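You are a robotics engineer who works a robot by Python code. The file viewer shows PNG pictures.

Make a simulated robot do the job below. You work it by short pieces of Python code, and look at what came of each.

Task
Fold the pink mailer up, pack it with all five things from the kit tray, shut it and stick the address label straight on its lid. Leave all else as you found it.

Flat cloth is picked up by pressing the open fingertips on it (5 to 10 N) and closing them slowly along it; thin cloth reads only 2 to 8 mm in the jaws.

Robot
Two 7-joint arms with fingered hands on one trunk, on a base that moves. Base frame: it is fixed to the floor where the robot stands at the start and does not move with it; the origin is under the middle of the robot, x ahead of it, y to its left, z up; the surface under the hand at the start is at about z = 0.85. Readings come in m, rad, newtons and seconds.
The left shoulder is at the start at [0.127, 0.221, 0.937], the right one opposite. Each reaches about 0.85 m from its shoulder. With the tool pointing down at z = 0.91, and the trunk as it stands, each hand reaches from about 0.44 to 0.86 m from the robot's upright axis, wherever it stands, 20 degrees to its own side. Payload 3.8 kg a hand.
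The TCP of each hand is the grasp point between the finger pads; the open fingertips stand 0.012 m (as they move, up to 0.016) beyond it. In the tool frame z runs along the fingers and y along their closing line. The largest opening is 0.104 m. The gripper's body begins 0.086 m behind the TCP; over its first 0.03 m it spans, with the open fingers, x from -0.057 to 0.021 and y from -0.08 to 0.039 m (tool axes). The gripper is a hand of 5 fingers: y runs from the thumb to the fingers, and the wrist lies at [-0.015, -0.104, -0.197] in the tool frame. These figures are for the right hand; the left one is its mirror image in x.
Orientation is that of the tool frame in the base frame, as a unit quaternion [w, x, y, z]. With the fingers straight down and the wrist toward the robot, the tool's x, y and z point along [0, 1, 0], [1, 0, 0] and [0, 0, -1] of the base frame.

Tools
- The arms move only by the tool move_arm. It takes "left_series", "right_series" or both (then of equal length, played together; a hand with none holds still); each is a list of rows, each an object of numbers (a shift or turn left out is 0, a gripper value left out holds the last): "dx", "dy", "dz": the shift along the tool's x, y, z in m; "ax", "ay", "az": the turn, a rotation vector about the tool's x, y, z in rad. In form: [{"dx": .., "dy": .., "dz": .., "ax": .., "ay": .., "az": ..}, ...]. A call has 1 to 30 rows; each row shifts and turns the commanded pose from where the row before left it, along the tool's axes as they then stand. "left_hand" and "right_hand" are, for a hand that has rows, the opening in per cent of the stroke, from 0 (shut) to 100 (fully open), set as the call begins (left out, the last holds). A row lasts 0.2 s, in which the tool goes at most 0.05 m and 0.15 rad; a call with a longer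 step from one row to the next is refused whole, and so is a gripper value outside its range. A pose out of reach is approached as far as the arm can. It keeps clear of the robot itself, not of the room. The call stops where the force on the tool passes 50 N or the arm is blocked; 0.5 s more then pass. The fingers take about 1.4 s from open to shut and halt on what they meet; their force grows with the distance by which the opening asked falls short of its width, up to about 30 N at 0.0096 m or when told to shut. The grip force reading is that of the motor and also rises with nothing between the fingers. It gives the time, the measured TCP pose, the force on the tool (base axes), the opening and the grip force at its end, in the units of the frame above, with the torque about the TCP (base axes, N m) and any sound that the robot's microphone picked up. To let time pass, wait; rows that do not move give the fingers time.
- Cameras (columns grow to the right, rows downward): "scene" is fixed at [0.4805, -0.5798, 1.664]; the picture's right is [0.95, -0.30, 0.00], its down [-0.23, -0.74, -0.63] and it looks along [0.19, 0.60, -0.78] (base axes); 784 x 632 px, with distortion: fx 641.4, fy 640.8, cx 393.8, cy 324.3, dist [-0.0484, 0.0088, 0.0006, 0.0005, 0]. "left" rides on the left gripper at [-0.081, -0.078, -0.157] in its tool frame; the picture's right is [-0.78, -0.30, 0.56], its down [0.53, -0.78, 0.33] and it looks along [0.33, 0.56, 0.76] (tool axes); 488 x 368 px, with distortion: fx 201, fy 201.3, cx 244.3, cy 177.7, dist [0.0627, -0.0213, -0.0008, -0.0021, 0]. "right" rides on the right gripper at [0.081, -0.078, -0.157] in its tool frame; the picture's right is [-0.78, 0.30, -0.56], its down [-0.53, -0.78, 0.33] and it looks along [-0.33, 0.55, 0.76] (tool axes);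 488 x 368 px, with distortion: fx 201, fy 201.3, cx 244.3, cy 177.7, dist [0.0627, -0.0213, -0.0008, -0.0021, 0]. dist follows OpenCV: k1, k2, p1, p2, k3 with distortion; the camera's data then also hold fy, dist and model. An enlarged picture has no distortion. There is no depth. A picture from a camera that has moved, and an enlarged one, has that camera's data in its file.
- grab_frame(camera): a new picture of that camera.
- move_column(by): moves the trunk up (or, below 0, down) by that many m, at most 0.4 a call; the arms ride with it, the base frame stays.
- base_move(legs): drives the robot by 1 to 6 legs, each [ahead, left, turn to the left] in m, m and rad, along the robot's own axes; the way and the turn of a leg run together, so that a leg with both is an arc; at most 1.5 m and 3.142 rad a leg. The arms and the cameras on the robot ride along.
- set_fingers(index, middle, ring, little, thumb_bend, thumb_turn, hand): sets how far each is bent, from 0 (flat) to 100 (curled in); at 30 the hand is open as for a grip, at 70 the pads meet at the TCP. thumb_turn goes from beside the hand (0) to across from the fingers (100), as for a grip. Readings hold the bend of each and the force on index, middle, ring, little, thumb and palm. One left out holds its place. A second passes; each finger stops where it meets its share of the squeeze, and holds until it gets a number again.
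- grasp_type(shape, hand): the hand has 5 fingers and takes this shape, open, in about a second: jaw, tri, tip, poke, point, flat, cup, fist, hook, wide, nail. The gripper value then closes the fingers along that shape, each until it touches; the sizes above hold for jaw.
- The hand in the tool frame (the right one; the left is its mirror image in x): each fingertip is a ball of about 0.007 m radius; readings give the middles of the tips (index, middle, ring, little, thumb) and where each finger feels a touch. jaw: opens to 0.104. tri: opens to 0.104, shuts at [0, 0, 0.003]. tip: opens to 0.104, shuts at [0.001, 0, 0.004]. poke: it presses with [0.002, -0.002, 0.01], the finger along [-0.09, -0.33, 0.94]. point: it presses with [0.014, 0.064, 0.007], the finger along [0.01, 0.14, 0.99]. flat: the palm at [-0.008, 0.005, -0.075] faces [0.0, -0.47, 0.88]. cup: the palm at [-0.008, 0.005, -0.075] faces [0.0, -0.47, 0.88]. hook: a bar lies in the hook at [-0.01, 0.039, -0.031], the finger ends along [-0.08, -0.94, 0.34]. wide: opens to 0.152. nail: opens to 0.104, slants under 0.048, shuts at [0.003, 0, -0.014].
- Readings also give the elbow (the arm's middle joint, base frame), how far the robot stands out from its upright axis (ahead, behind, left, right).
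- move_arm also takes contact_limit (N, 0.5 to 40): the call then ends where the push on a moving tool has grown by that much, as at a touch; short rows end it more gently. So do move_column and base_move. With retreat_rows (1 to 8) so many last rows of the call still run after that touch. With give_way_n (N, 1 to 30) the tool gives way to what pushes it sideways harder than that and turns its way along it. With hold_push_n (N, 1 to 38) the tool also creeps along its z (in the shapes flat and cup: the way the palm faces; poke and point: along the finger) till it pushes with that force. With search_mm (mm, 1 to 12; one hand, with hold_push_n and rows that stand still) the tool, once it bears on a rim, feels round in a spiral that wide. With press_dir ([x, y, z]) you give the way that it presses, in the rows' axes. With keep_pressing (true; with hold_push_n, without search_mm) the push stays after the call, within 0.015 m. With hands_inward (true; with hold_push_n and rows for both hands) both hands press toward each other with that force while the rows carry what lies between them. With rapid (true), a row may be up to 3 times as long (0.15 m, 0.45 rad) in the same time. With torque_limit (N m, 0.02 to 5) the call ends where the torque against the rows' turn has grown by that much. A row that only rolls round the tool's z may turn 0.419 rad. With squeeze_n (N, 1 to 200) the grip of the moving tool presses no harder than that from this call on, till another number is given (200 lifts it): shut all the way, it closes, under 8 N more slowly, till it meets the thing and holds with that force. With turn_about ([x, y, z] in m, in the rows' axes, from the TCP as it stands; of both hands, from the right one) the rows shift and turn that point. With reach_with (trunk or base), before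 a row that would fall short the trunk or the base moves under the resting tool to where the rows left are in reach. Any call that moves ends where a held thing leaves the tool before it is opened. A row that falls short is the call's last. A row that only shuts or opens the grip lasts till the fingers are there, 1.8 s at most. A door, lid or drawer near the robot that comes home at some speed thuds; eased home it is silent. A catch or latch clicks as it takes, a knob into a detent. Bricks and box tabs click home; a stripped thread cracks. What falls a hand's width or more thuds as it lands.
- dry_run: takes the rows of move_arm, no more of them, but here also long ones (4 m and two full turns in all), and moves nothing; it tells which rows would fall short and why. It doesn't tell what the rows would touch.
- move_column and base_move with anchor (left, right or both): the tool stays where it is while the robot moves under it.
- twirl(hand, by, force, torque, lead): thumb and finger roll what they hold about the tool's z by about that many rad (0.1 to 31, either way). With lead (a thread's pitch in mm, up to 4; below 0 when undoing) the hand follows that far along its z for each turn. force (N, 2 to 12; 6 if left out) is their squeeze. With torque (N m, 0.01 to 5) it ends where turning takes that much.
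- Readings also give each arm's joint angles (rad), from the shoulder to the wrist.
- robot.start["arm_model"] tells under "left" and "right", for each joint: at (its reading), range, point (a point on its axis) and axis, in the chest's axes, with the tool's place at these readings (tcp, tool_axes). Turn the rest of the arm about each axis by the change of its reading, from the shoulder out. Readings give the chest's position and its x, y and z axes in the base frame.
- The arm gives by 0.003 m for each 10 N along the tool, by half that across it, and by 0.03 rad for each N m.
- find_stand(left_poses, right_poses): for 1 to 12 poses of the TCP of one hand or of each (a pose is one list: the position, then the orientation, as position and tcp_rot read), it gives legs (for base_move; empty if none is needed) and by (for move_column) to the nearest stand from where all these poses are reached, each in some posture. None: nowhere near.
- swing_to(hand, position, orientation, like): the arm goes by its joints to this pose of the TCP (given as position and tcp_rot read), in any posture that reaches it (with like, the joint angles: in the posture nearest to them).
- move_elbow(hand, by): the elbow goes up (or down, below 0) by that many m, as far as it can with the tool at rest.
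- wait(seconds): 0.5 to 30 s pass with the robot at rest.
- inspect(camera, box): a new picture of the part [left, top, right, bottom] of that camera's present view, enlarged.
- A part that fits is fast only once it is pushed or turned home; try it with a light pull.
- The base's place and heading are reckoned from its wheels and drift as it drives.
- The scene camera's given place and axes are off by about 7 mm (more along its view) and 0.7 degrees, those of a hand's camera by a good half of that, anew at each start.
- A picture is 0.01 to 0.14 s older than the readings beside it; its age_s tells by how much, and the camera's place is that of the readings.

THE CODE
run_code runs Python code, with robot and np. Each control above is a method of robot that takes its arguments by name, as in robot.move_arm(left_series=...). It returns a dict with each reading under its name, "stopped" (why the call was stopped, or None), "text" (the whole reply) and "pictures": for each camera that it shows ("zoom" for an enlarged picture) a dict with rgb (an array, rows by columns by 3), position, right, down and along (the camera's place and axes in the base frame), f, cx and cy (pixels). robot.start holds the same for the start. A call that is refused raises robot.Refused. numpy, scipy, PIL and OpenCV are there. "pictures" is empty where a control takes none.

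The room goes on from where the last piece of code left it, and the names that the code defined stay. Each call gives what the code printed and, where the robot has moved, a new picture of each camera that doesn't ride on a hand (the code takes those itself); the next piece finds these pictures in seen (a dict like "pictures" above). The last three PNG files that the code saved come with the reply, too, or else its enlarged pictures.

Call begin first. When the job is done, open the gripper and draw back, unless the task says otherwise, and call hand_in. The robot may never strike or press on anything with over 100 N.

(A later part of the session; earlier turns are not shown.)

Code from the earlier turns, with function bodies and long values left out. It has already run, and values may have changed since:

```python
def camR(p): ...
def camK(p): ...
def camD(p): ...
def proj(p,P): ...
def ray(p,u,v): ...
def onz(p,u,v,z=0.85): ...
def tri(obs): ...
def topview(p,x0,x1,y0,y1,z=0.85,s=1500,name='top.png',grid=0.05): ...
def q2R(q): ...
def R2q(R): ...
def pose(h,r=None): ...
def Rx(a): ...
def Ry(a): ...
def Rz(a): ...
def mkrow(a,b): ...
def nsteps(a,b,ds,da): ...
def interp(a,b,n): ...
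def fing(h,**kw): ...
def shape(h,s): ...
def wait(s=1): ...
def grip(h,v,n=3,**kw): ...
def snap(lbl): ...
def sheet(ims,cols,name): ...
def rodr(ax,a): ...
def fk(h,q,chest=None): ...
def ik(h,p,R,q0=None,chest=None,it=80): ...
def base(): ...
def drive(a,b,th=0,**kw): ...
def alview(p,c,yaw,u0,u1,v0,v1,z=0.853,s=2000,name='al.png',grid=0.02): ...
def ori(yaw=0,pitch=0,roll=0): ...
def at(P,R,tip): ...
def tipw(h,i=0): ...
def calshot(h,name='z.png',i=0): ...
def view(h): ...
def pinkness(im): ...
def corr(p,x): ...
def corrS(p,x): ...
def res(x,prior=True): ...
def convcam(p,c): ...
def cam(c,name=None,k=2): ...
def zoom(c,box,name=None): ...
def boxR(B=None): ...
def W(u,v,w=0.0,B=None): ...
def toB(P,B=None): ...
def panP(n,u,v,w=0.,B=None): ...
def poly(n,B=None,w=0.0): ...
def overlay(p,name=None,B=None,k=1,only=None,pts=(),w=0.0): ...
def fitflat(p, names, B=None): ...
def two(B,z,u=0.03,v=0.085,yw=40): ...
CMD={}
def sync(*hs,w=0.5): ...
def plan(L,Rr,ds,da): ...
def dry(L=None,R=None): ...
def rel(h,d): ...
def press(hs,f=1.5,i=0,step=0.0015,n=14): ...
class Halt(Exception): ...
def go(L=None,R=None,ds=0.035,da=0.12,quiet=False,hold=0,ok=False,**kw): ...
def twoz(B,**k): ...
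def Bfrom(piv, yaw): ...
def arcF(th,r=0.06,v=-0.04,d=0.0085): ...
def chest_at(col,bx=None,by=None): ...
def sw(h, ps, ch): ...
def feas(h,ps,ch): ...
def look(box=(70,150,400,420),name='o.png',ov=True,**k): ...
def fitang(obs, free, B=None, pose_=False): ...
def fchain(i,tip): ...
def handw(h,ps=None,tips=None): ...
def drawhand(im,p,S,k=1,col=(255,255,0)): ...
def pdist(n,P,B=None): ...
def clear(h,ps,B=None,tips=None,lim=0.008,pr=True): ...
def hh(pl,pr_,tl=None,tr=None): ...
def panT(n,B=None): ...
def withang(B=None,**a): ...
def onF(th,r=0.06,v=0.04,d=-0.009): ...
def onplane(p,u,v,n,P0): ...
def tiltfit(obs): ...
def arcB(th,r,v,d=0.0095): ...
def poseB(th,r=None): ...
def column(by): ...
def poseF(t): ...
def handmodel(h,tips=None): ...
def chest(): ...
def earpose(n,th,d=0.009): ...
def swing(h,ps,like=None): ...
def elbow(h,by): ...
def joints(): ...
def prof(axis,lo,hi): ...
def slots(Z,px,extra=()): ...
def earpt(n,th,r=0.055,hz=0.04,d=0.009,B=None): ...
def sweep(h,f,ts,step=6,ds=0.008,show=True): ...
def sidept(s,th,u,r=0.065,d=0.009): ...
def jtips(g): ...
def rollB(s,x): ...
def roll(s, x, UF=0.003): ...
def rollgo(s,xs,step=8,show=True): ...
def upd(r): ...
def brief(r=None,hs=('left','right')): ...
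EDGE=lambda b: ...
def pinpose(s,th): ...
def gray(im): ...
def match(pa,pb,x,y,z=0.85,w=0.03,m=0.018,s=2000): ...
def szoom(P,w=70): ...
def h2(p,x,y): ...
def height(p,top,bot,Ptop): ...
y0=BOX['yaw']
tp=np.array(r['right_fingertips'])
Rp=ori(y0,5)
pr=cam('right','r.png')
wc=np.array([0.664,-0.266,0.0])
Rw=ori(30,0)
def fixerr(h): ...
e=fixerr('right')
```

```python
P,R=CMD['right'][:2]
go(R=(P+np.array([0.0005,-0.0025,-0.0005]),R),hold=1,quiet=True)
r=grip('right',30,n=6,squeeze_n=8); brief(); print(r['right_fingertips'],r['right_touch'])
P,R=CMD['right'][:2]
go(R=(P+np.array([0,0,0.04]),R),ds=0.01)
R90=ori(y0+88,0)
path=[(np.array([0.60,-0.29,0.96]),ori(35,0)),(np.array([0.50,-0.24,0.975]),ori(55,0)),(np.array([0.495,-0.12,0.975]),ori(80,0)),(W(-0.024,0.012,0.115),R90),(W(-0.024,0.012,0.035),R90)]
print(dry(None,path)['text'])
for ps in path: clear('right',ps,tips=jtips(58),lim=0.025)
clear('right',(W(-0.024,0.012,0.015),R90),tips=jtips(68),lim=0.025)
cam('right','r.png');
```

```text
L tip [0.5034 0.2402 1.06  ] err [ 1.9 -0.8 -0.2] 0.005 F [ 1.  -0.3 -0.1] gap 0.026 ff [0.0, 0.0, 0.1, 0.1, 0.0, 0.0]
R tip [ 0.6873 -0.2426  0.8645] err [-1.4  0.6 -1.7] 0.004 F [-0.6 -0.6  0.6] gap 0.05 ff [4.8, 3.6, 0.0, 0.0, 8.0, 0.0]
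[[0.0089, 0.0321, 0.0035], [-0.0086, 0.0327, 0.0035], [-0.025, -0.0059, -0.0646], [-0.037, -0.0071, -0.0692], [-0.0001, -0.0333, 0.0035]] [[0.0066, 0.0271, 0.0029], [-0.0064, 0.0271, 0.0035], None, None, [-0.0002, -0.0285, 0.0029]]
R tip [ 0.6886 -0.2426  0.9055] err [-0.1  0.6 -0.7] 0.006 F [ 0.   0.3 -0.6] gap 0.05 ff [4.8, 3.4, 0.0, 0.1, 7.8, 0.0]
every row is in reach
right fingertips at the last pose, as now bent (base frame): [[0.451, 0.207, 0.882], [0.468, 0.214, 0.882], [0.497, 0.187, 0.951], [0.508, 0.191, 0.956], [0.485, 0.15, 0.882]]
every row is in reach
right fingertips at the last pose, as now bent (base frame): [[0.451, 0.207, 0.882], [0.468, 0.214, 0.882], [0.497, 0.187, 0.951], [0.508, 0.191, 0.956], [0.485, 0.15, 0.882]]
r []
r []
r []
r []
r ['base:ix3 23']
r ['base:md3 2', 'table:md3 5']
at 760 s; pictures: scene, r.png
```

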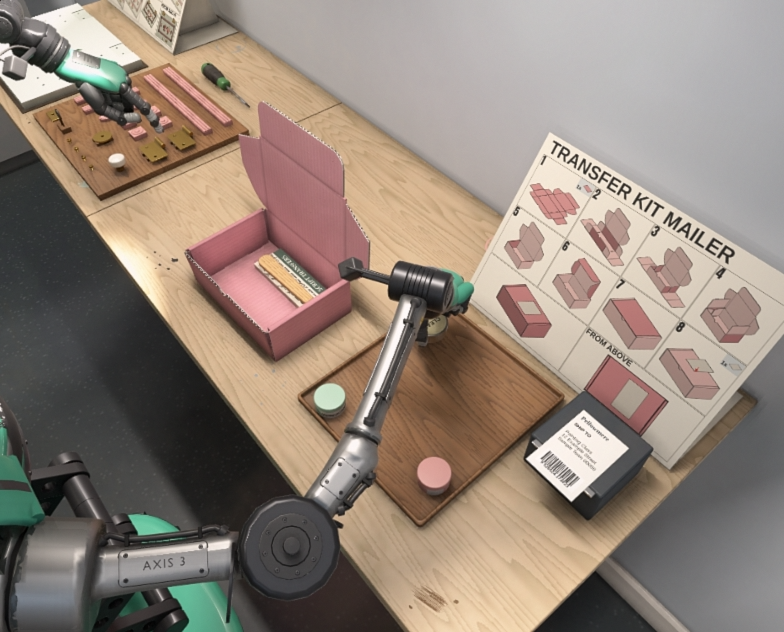

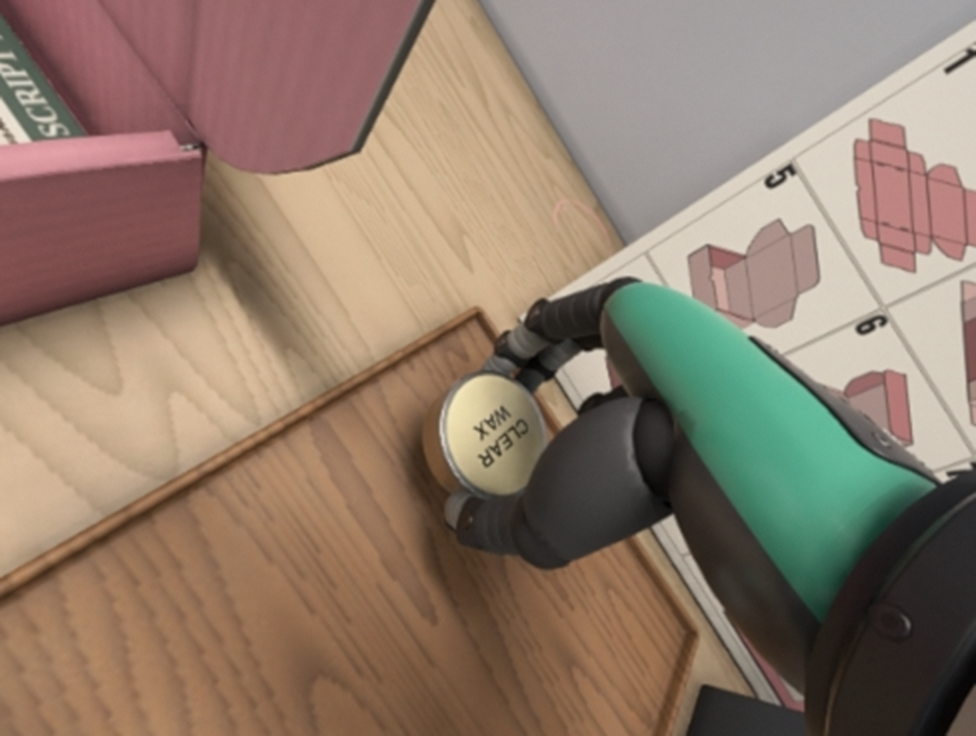

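```python
go(R=path[:4],ds=0.025,da=0.1)
print(joints())
go(R=path[4],ds=0.015,hold=2)
pr=cam('right','r.png'); look(ov=False)
```

```text
R tip [0.4942 0.0263 0.9622] err [-1.7  0.7 -0.9] 0.005 F [0.8 0.  0.3] gap 0.05 ff [4.6, 3.4, 0.0, 0.0, 7.6, 0.0]
left [0.88, 1.368, -0.131, 1.819, 1.621, -1.513, -0.108] [0.0948 0.3912 1.0758]
right [1.574, 0.187, -1.121, 1.278, 1.607, -1.353, -0.557] [ 0.3293 -0.3627  1.0621]
None
R tip [0.4964 0.0279 0.8818] err [ 0.4  2.2 -1.3] 0.007 F [ 0.1 -0.  -0.4] gap 0.0496 ff [4.9, 2.9, 0.0, 0.0, 7.3, 0.0]
at 766 s; pictures: scene, r.png, o.png
```

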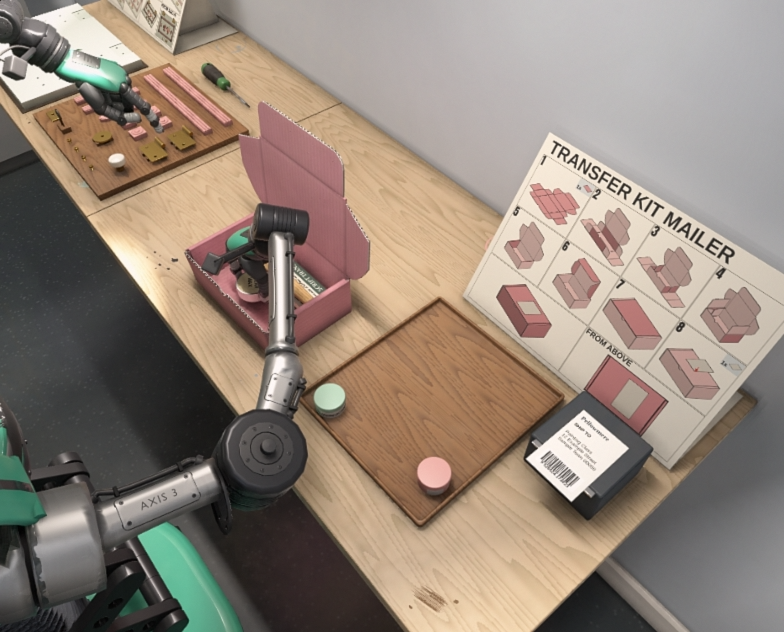

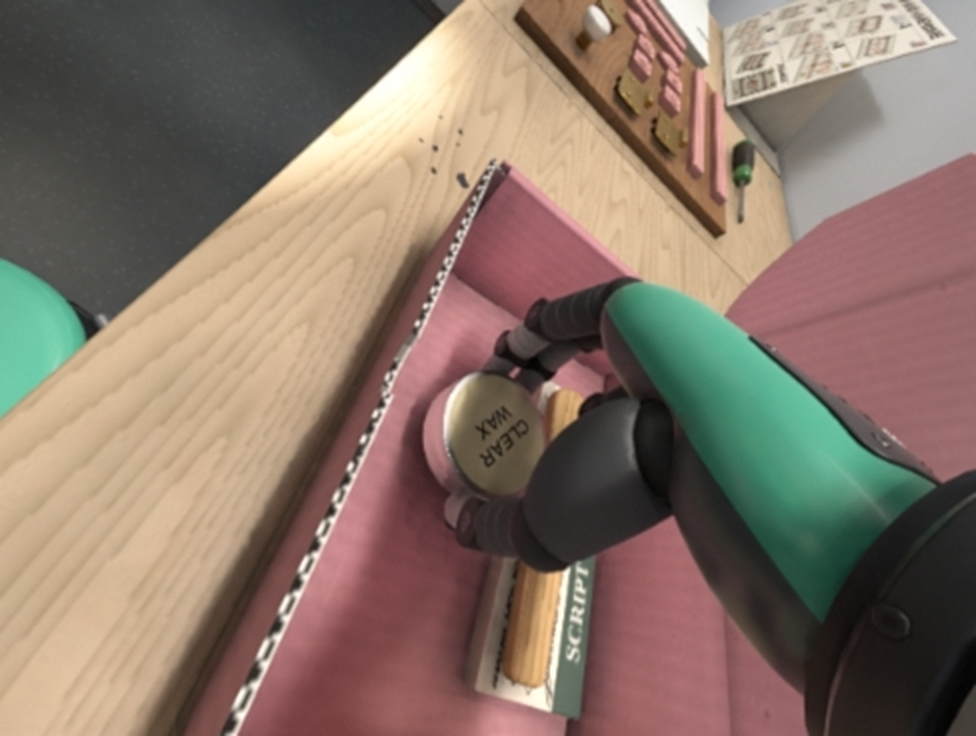

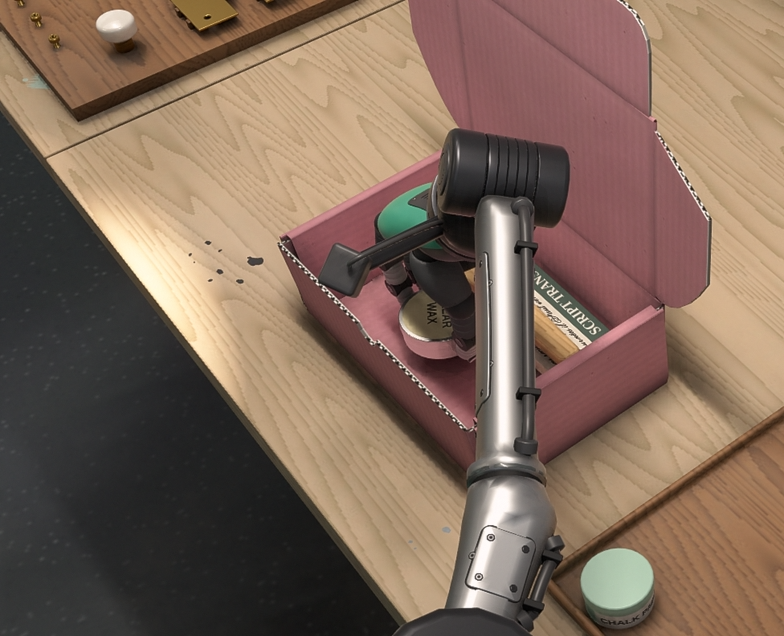

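```python
e=fixerr('right'); e[2]=0
r=go(R=(W(-0.024,0.012,0.010)-e,R90),ds=0.003,contact_limit=2.0,ok=True)
print(toB(pose('right')[0]))
grip('right',66,n=3,squeeze_n=200)
go(R=[(W(-0.024,0.012,0.05)-e,R90),(W(-0.024,0.012,0.12)-e,R90)],ds=0.015)
pr=cam('right','r.png')
topview(pr,0.43,0.63,-0.15,0.12,z=0.869,s=2800,name='top.png')
go(R=[(np.array([0.49,-0.14,0.975]),ori(60,0)),(np.array([0.46,-0.25,0.96]),ori(20,0)),(np.array([0.477,-0.262,0.93]),ori(0,0))],right_hand=62,hold=1)
pr=cam('right',False)
topview(pr,0.42,0.55,-0.33,-0.20,z=0.880,s=5000,name='top2.png',grid=0.01)
```

```text
[768] stopped in row 9 (right hand): the force on the tool changed by as much as was asked; the commanded pose now lies on the row's line, as far along as the tool got
R tip [0.4945 0.0249 0.8624] err [-1.   1.4  4.3] 0.007 F [ 0.2 -0.1  0.9] gap 0.0496 ff [4.7, 3.7, 0.0, 0.0, 7.6, 0.0]
[-0.0255  0.0114  0.0144]
R tip [0.4972 0.0304 0.9678] err [ 2.5 -1.2 -0.1] 0.007 F [-0.5 -0.7  0.8] gap 0.0678 ff [0.1, 0.1, 0.1, 0.0, 0.0, 0.0]
R tip [ 0.5191 -0.2538  0.928 ] err [ 2.5 -0.6  1.8] 0.003 F [-0.1  0.7  0. ] gap 0.0635 ff [0.0, 0.0, 0.0, 0.0, 0.1, 0.1]
at 776 s; pictures: scene, r.png, top.png, top2.png
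```

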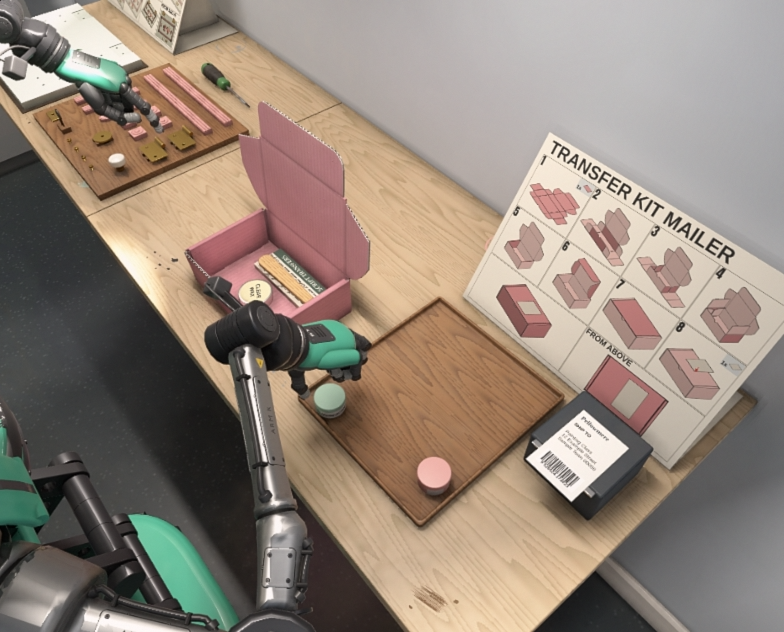

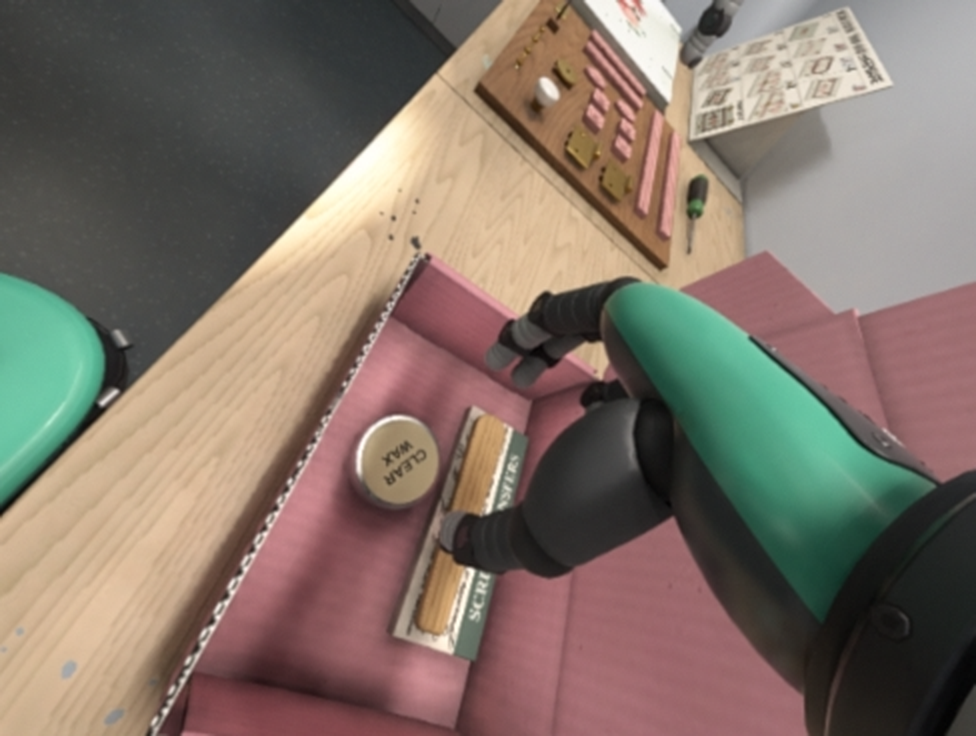

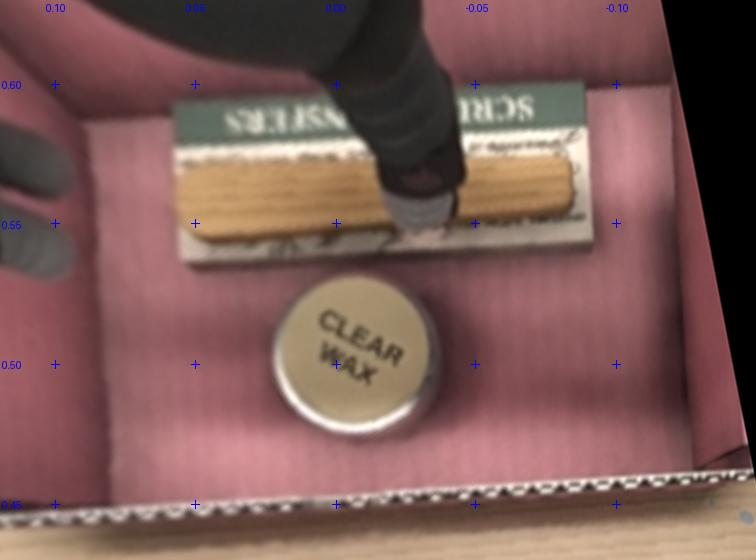

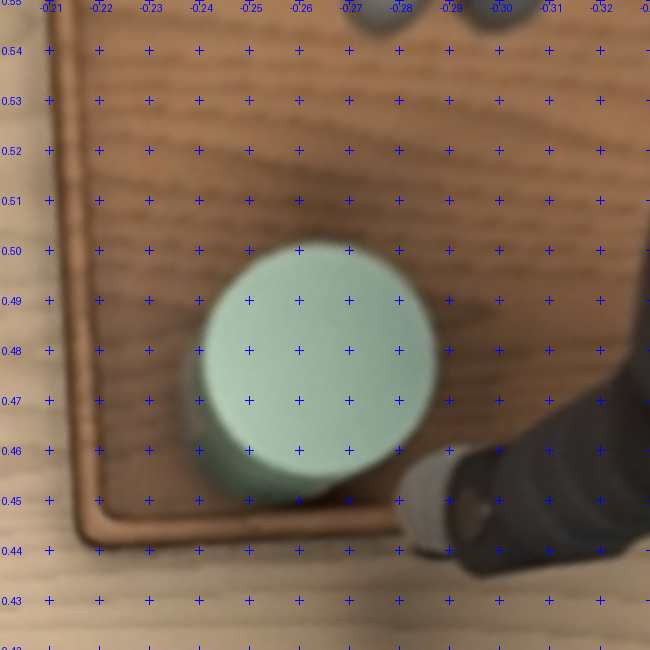

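```python
for yw in (0,-15,-25):
  for (u,v) in ((-0.018,0.070),(-0.022,0.070)):
    print(yw,u,v,end=' '); clear('right',(W(u,v,0.023),ori(y0+yw,0)),tips=jtips(50),lim=0.012)
tri_t=jtips(50).copy(); tri_t[2]=[-0.025,-0.006,-0.064]; tri_t[3]=[-0.037,-0.007,-0.069]
for yw in (0,15,30,45):
  for (u,v) in ((-0.018,-0.048),(-0.022,-0.052)):
    print(yw,u,v,end=' '); clear('right',(W(u,v,0.023),ori(y0+yw,0)),tips=tri_t,lim=0.012)
mc=np.array([0.4785,-0.264,0.0]); Rm=ori(0,0)
go(R=(mc+[0,0,0.897],Rm),ds=0.012,hold=2)
e=fixerr('right'); print(e)
go(R=(mc+[0,0,0.8765]-e,Rm),ds=0.004,contact_limit=2.0,ok=True)
print(pose('right')[0],[tipw('right',i) for i in (0,1,4)])
cam('right','r.png');
```

```text
0 -0.018 0.07 r ['base:ix3 11', 'F:th1 3']
0 -0.022 0.07 r ['base:ix3 11', 'F:th2 -1']
-15 -0.018 0.07 r ['base:ix3 11', 'F:th2 6', 'TL:th1 7', 'IL:th1 7']
-15 -0.022 0.07 r ['base:ix3 11', 'F:th2 2', 'TL:th1 7', 'IL:th1 7']
-25 -0.018 0.07 r ['base:ix3 11', 'F:th2 10', 'eFL:th1 6', 'SL:th1 6', 'TL:th1 0', 'IL:th1 0']
-25 -0.022 0.07 r ['base:ix3 11', 'F:th2 6', 'eFL:th1 5', 'SL:th1 6', 'TL:th1 0', 'IL:th1 0']
0 -0.018 -0.048 r ['base:ix3 11', 'F:th1 3', 'TR:lt1 7', 'IR:lt1 7']
0 -0.022 -0.052 r ['base:ix3 11', 'F:th2 -1', 'eFR:lt1 11', 'SR:lt1 9', 'TR:lt1 3', 'IR:lt1 3']
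15 -0.018 -0.048 r ['base:ix3 11', 'F:th1 3', 'TR:lt1 10', 'IR:lt1 10']
15 -0.022 -0.052 r ['base:ix3 11', 'F:th1 -1', 'TR:lt1 6', 'IR:lt1 6']
30 -0.018 -0.048 r ['base:ix3 11', 'F:th1 6', 'IR:lt2 11']
30 -0.022 -0.052 r ['base:ix3 11', 'F:th1 2', 'TR:lt2 9', 'IR:lt2 7']
45 -0.018 -0.048 r ['base:ix3 11', 'F:th1 12']
45 -0.022 -0.052 r ['base:ix3 11', 'F:th1 8', 'TR:lt2 11', 'IR:lt2 10']
R tip [ 0.5197 -0.256   0.8929] err [ 1.5 -1.  -0.4] 0.008 F [-0.6  0.   0.3] gap 0.0635 ff [0.0, 0.0, 0.0, 0.0, 0.0, 0.0]
[ 0.0015 -0.001  -0.0004]
R tip [ 0.5189 -0.256   0.8731] err [ 2.3 -2.  -0.1] 0.008 F [0.5 0.2 0.2] gap 0.0635 ff [0.1, 0.0, 0.1, 0.1, 0.0, 0.0]
[ 0.4792 -0.265   0.8768] [array([ 0.5189, -0.256 ,  0.8731]), array([ 0.5179, -0.2737,  0.874 ]), array([ 0.439 , -0.2648,  0.8739])]
at 778 s; pictures: scene, r.png
```

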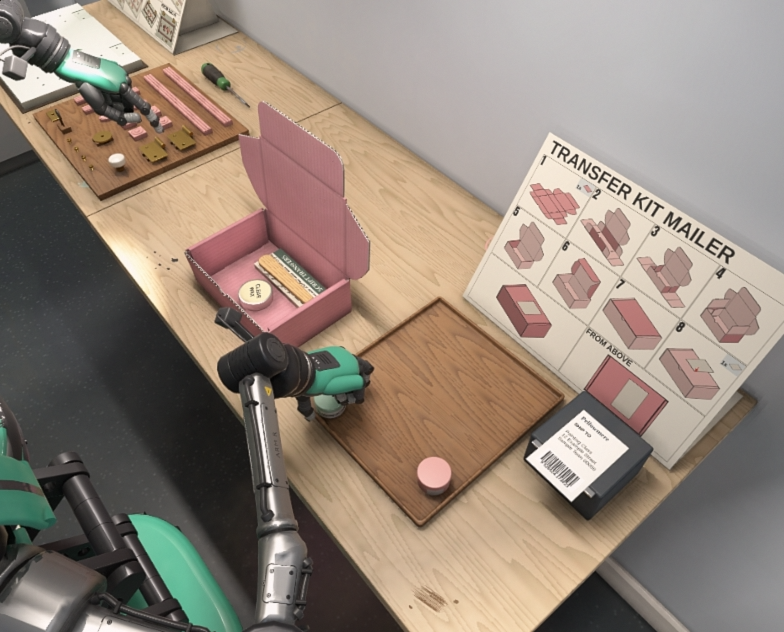

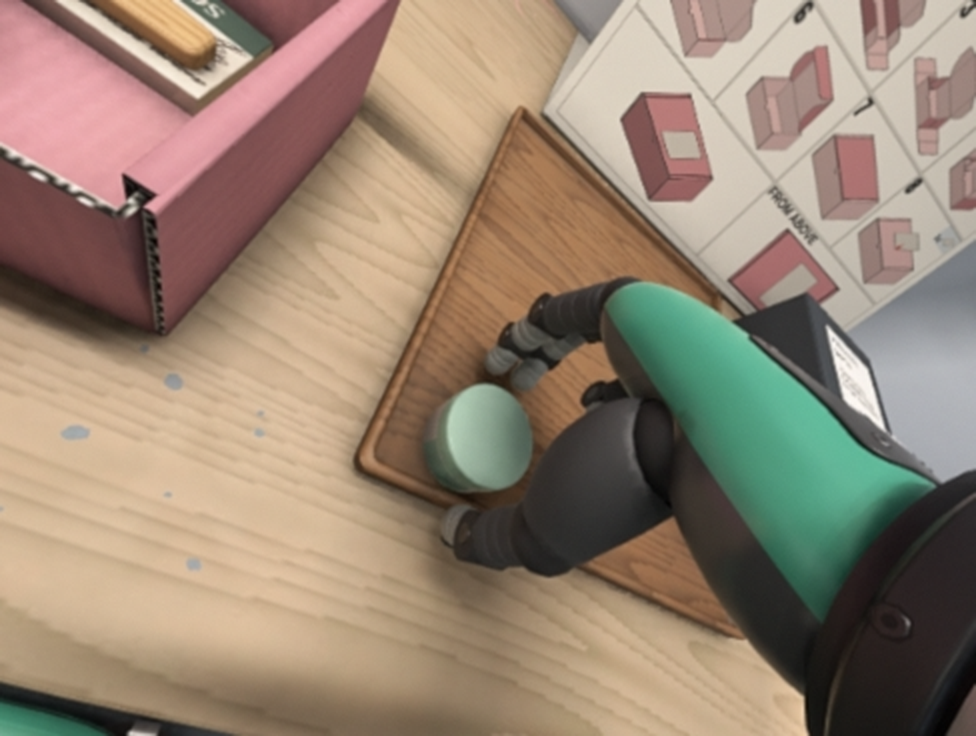

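```python
pr=cam('right',False)
topview(pr,0.42,0.55,-0.33,-0.20,z=0.880,s=5000,name='top2.png',grid=0.01)
print(pose('right')[0])
```

```text
[ 0.4792 -0.265   0.8768]
at 778 s; pictures: top2.png
```

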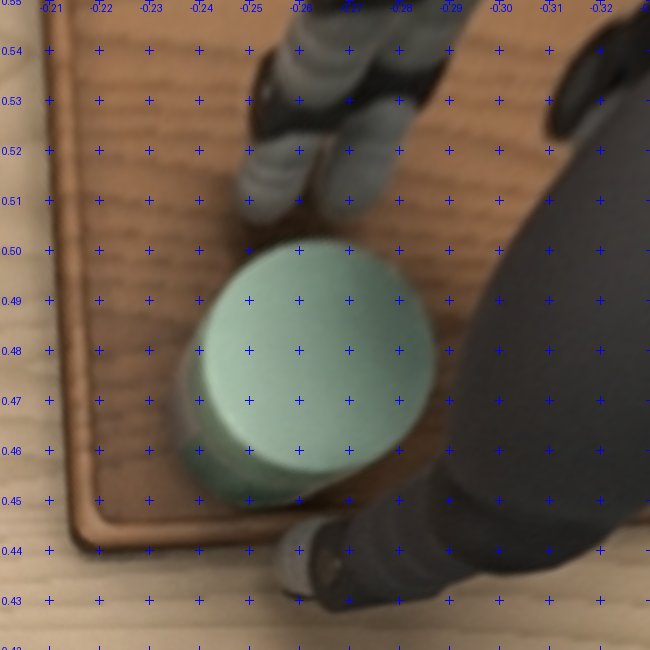

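```python
r=grip('right',20,n=6,squeeze_n=8); brief(); print(r['right_fingertips'],r['right_touch'])
P,R=CMD['right'][:2]
go(R=(P+np.array([0,0,0.03]),R),ds=0.008)
cam('right','r0.png')
Rj=ori(y0-10,0)
path=[(np.array([0.475,-0.26,0.975]),ori(0,0)),(np.array([0.50,-0.12,0.98]),ori(y0-5,0)),(W(-0.019,0.069,0.125),Rj)]
print(hh(CMD['left'][:2],path[-1]))
go(R=path,ds=0.025)
go(R=(W(-0.019,0.069,0.095),Rj),ds=0.012,hold=2,quiet=True)
e=fixerr('right'); print(e); e[2]=0
go(R=(W(-0.019,0.069,0.042)-e,Rj),ds=0.008,hold=1)
print(toB(pose('right')[0]))
cam('right','r.png'); look(ov=False)
```

```text
L tip [0.5034 0.2401 1.06  ] err [ 1.9 -0.9 -0.2] 0.005 F [ 0.6  1.9 -0.3] gap 0.026 ff [0.1, 0.0, 0.0, 0.1, 0.1, 0.0]
R tip [ 0.5052 -0.2552  0.873 ] err [ 2.1 -1.8  0.2] 0.008 F [-0.2  0.1 -0.1] gap 0.0375 ff [3.7, 1.8, 0.0, 0.0, 6.0, 0.0]
[[0.0094, 0.0261, 0.0041], [-0.0087, 0.0255, 0.0024], [-0.0249, -0.007, -0.0636], [-0.0361, -0.0064, -0.0686], [-0.0002, -0.0291, 0.0031]] [[0.0086, 0.0212, 0.0024], [-0.0058, 0.02, 0.0023], None, None, [0.001, -0.0234, 0.0049]]
R tip [ 0.503  -0.2553  0.9042] err [-0.  -1.9  1.4] 0.008 F [-0.4  0.5 -1. ] gap 0.0372 ff [4.8, 2.4, 0.0, 0.1, 7.4, 0.0]
(0.086, 'palm', 'cam')
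R tip [0.5352 0.0562 0.9738] err [ 0.9 -1.1  1.5] 0.012 F [ 0.3  0.3 -0.5] gap 0.0372 ff [5.0, 2.3, 0.0, 0.0, 7.5, 0.0]
[-0.     -0.0025  0.0014]
R tip [0.5327 0.0576 0.8882] err [-0.8 -0.9 -1.7] 0.012 F [ 0.1  0.5 -0.5] gap 0.0382 ff [5.7, 2.6, 0.0, 0.0, 7.7, 0.0]
[-0.0197  0.0706  0.0403]
at 789 s; pictures: scene, r0.png, r.png, o.png
```

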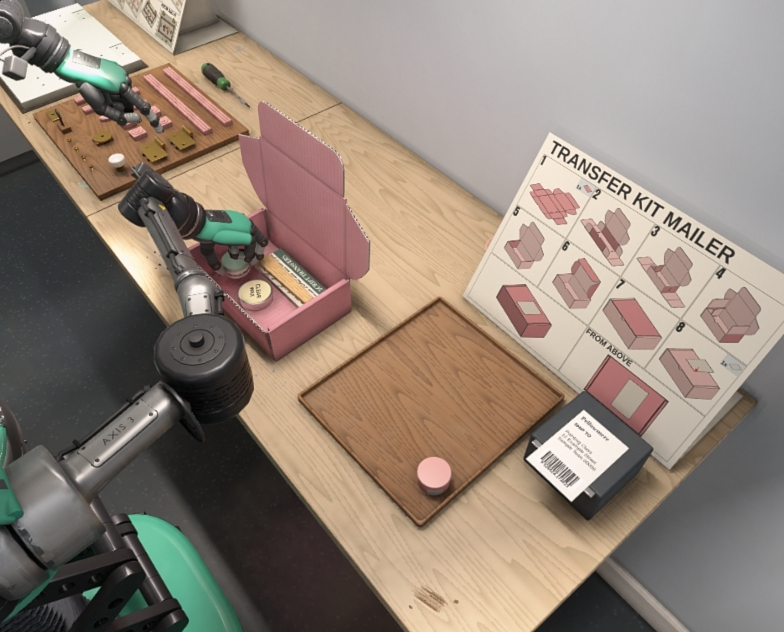

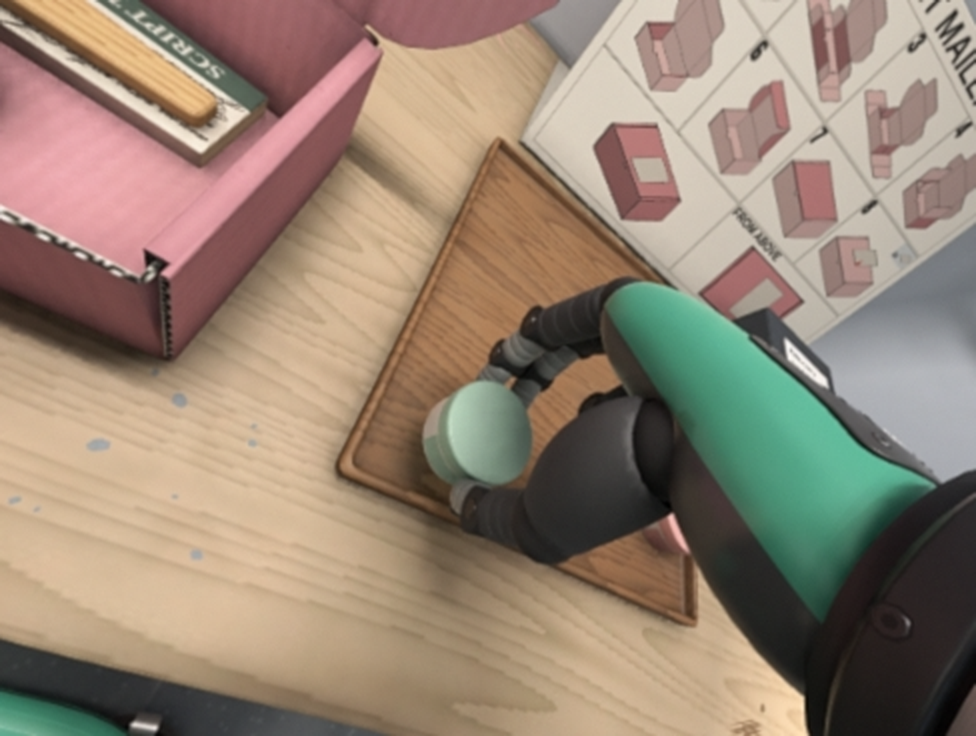

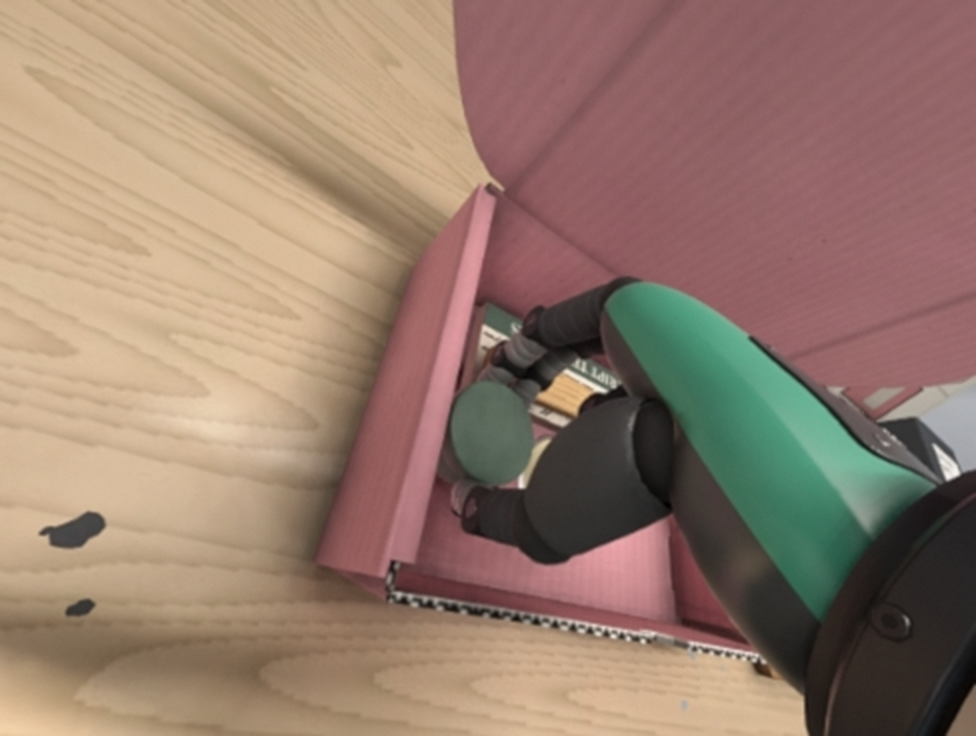

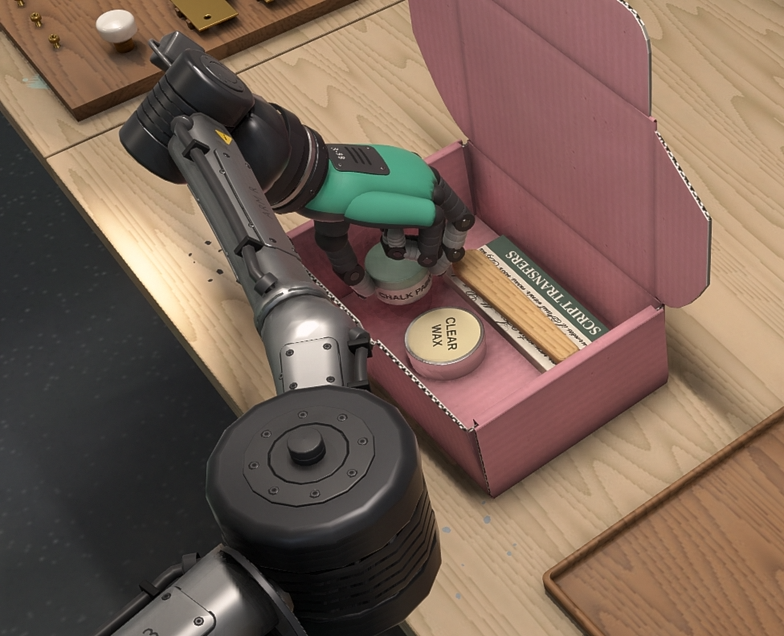

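```python
r=go(R=(W(-0.019,0.069,0.018)-e,Rj),ds=0.003,contact_limit=2.0,ok=True)
print(toB(pose('right')[0]), r['right_finger forces'])
grip('right',50,n=3,squeeze_n=200); brief()
go(R=[(W(-0.019,0.069,0.045)-e,Rj),(W(-0.012,0.06,0.075)-e,Rj),(W(-0.012,0.05,0.125)-e,Rj)],ds=0.012)
pr=cam('right','r.png')
go(R=[(np.array([0.50,-0.15,0.98]),ori(0,0)),(np.array([0.50,-0.35,0.97]),ori(5,0)),(np.array([0.5175,-0.4486,0.93]),ori(5,0))],right_hand=62,hold=1)
pr=cam('right',False)
topview(pr,0.46,0.59,-0.51,-0.38,z=0.880,s=5000,name='top2.png',grid=0.01)
print(joints())
```

```text
[790] stopped in row 6 (right hand): the force on the tool changed by as much as was asked; the commanded pose now lies on the row's line, as far along as the tool got
R tip [0.5347 0.059  0.8753] err [1.4 0.4 9.9] 0.012 F [ 0.5  0.8 -1. ] gap 0.0383 ff [5.6, 2.7, 0.0, 0.0, 7.8, 0.1]
[-0.0173  0.0716  0.0278] [5.6, 2.7, 0.0, 0.0, 7.8, 0.1]
L tip [0.5026 0.2406 1.0588] err [ 1.1 -0.3 -1.4] 0.005 F [0.2 0.1 0.3] gap 0.026 ff [0.0, 0.0, 0.1, 0.1, 0.0, 0.0]
R tip [0.5425 0.0591 0.8755] err [0.  0.  0.2] 0.0 F [-0.2  0.5  0.6] gap 0.0526 ff [0.0, 0.1, 0.1, 0.0, 0.0, 0.1]
R tip [0.5478 0.0394 0.9725] err [-1.3 -0.3  0. ] 0.009 F [-0.1  0.   1.1] gap 0.0518 ff [0.1, 0.0, 0.1, 0.0, 0.1, 0.0]
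R tip [ 0.5522 -0.4376  0.9288] err [-3.9 -1.5  3. ] 0.006 F [-0.1  0.6  0.1] gap 0.0655 ff [0.1, 0.0, 0.0, 0.0, 0.0, 0.0]
left [0.86, 1.372, -0.127, 1.819, 1.621, -1.501, -0.11] [0.0907 0.3914 1.0775]
right [1.672, 1.419, -1.417, 1.958, 1.271, -1.072, 0.534] [ 0.1164 -0.6189  1.1088]
None
at 799 s; pictures: scene, r.png, top2.png
```

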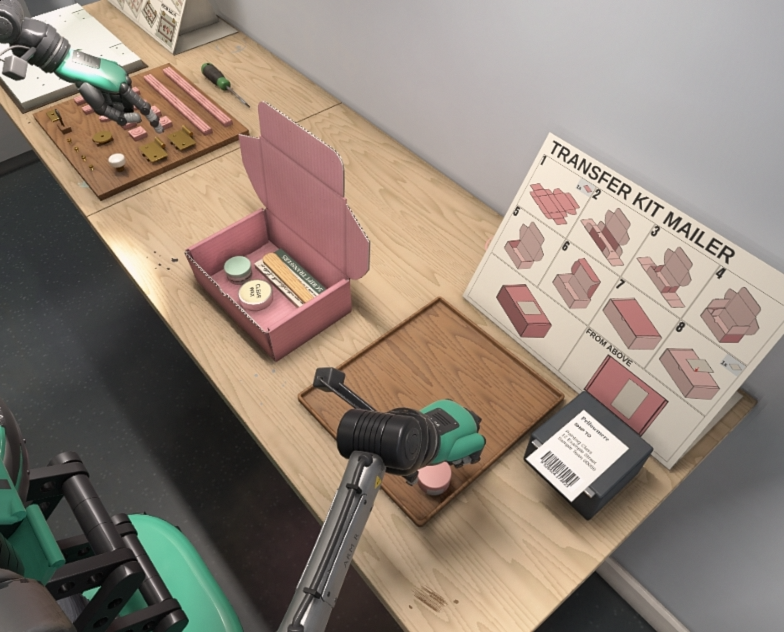

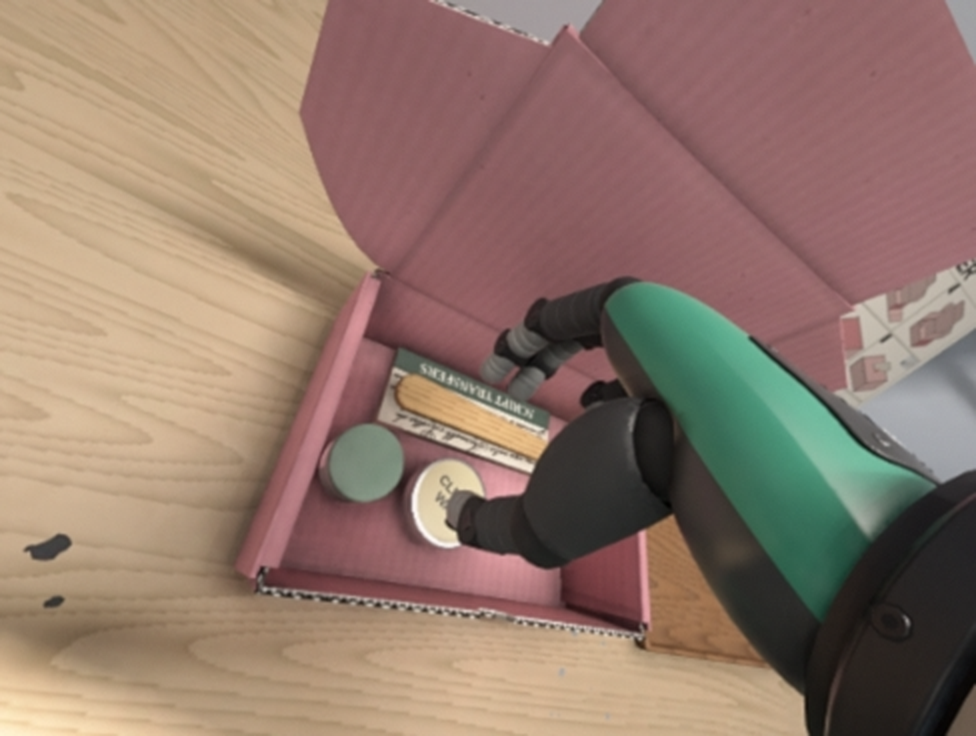

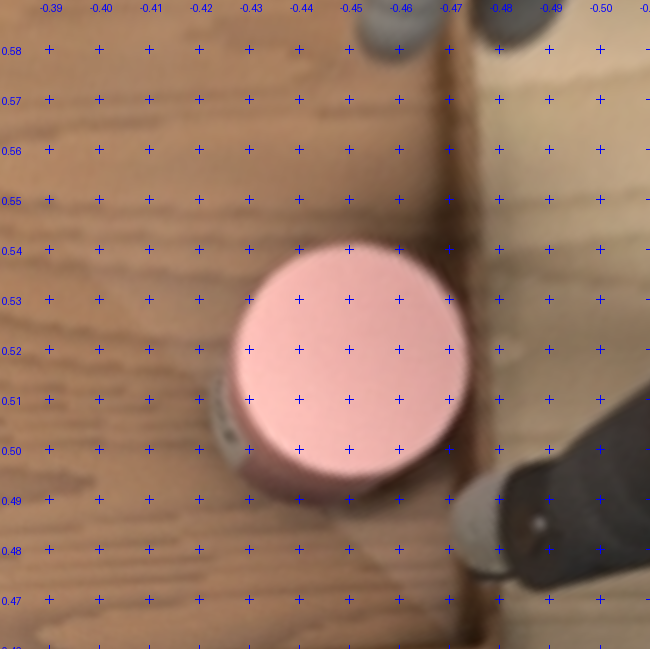

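```python
pc=np.array([0.518,-0.4505,0.0]); Rm=ori(5,0)
sync('right')
go(R=(pc+[0,0,0.897],Rm),ds=0.012,hold=2)
e=fixerr('right'); print(e)
go(R=(pc+[0,0,0.8755]-e,Rm),ds=0.004,contact_limit=3.0,ok=True)
print(pose('right')[0],[tipw('right',i) for i in (0,1,4)])
if np.linalg.norm(pose('right')[0]-(pc+[0,0,0.8755]))>0.004: raise SystemExit('off')
r=grip('right',20,n=7,squeeze_n=8); brief(); print(r['right_fingertips'],r['right_touch'])
zg=pose('right')[0][2]
P,R=CMD['right'][:2]
go(R=(P+np.array([0,0,0.03]),R),ds=0.008)
cam('right','r0.png')
Rj=ori(y0+30,0)
path=[(np.array([0.51,-0.43,0.96]),ori(5,0)),(np.array([0.50,-0.25,0.98]),ori(20,0)),(W(-0.022,-0.052,0.125),Rj)]
go(R=path,ds=0.025)
go(R=(W(-0.022,-0.052,0.095),Rj),ds=0.012,hold=2,quiet=True)
e=fixerr('right'); print(e); e[2]=0
go(R=(W(-0.022,-0.052,0.04)-e,Rj),ds=0.008,hold=1)
print(toB(pose('right')[0]),zg)
cam('right','r.png'); look(ov=False)
```

```text
R tip [ 0.555  -0.4377  0.8909] err [-1.6  0.2 -2.1] 0.005 F [-0.1  0.5 -0.4] gap 0.0655 ff [0.0, 0.0, 0.0, 0.1, 0.0, 0.0]
[-0.0016  0.0002 -0.0021]
R tip [ 0.557  -0.439   0.8709] err [-1.1 -0.9 -2.7] 0.005 F [-0.6  0.7 -0.2] gap 0.0655 ff [0.0, 0.0, 0.1, 0.0, 0.0, 0.0]
[ 0.5185 -0.4516  0.8749] [array([ 0.557 , -0.439 ,  0.8709]), array([ 0.5582, -0.4568,  0.8705]), array([ 0.4782, -0.4554,  0.872 ])]
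L tip [0.5026 0.2404 1.0588] err [ 1.1 -0.6 -1.4] 0.005 F [-0.5 -0.1  0. ] gap 0.026 ff [0.0, 0.1, 0.1, 0.0, 0.0, 0.0]
R tip [ 0.5432 -0.4415  0.8709] err [-1.1 -1.1 -2.6] 0.005 F [-0.7 -0.8  0. ] gap 0.0387 ff [3.9, 1.7, 0.0, 0.1, 5.4, 0.0]
[[0.0082, 0.0255, 0.0042], [-0.0081, 0.0239, 0.0032], [-0.0244, -0.006, -0.0639], [-0.0362, -0.0051, -0.0706], [0.0001, -0.03, 0.0036]] [[0.0082, 0.0212, 0.0025], [-0.006, 0.0186, 0.0023], None, None, [0.0008, -0.0242, 0.0019]]
R tip [ 0.5438 -0.4397  0.9026] err [-0.5  0.7 -0.9] 0.005 F [-0.9 -0.9 -1.7] gap 0.038 ff [4.4, 2.3, 0.1, 0.0, 7.1, 0.1]
R tip [ 0.5284 -0.0469  0.9731] err [1.  1.8 1. ] 0.008 F [ 0.4  0.2 -1.1] gap 0.0387 ff [5.1, 2.4, 0.1, 0.0, 7.6, 0.0]
[0.0012 0.0012 0.0014]
R tip [ 0.5269 -0.0519  0.885 ] err [ 0.5 -0.3 -3. ] 0.005 F [ 0.4 -0.4 -0.5] gap 0.0387 ff [5.1, 2.4, 0.0, 0.0, 7.4, 0.1]
[-0.0228 -0.0535  0.037 ] 0.875
at 813 s; pictures: scene, r0.png, r.png, o.png
```

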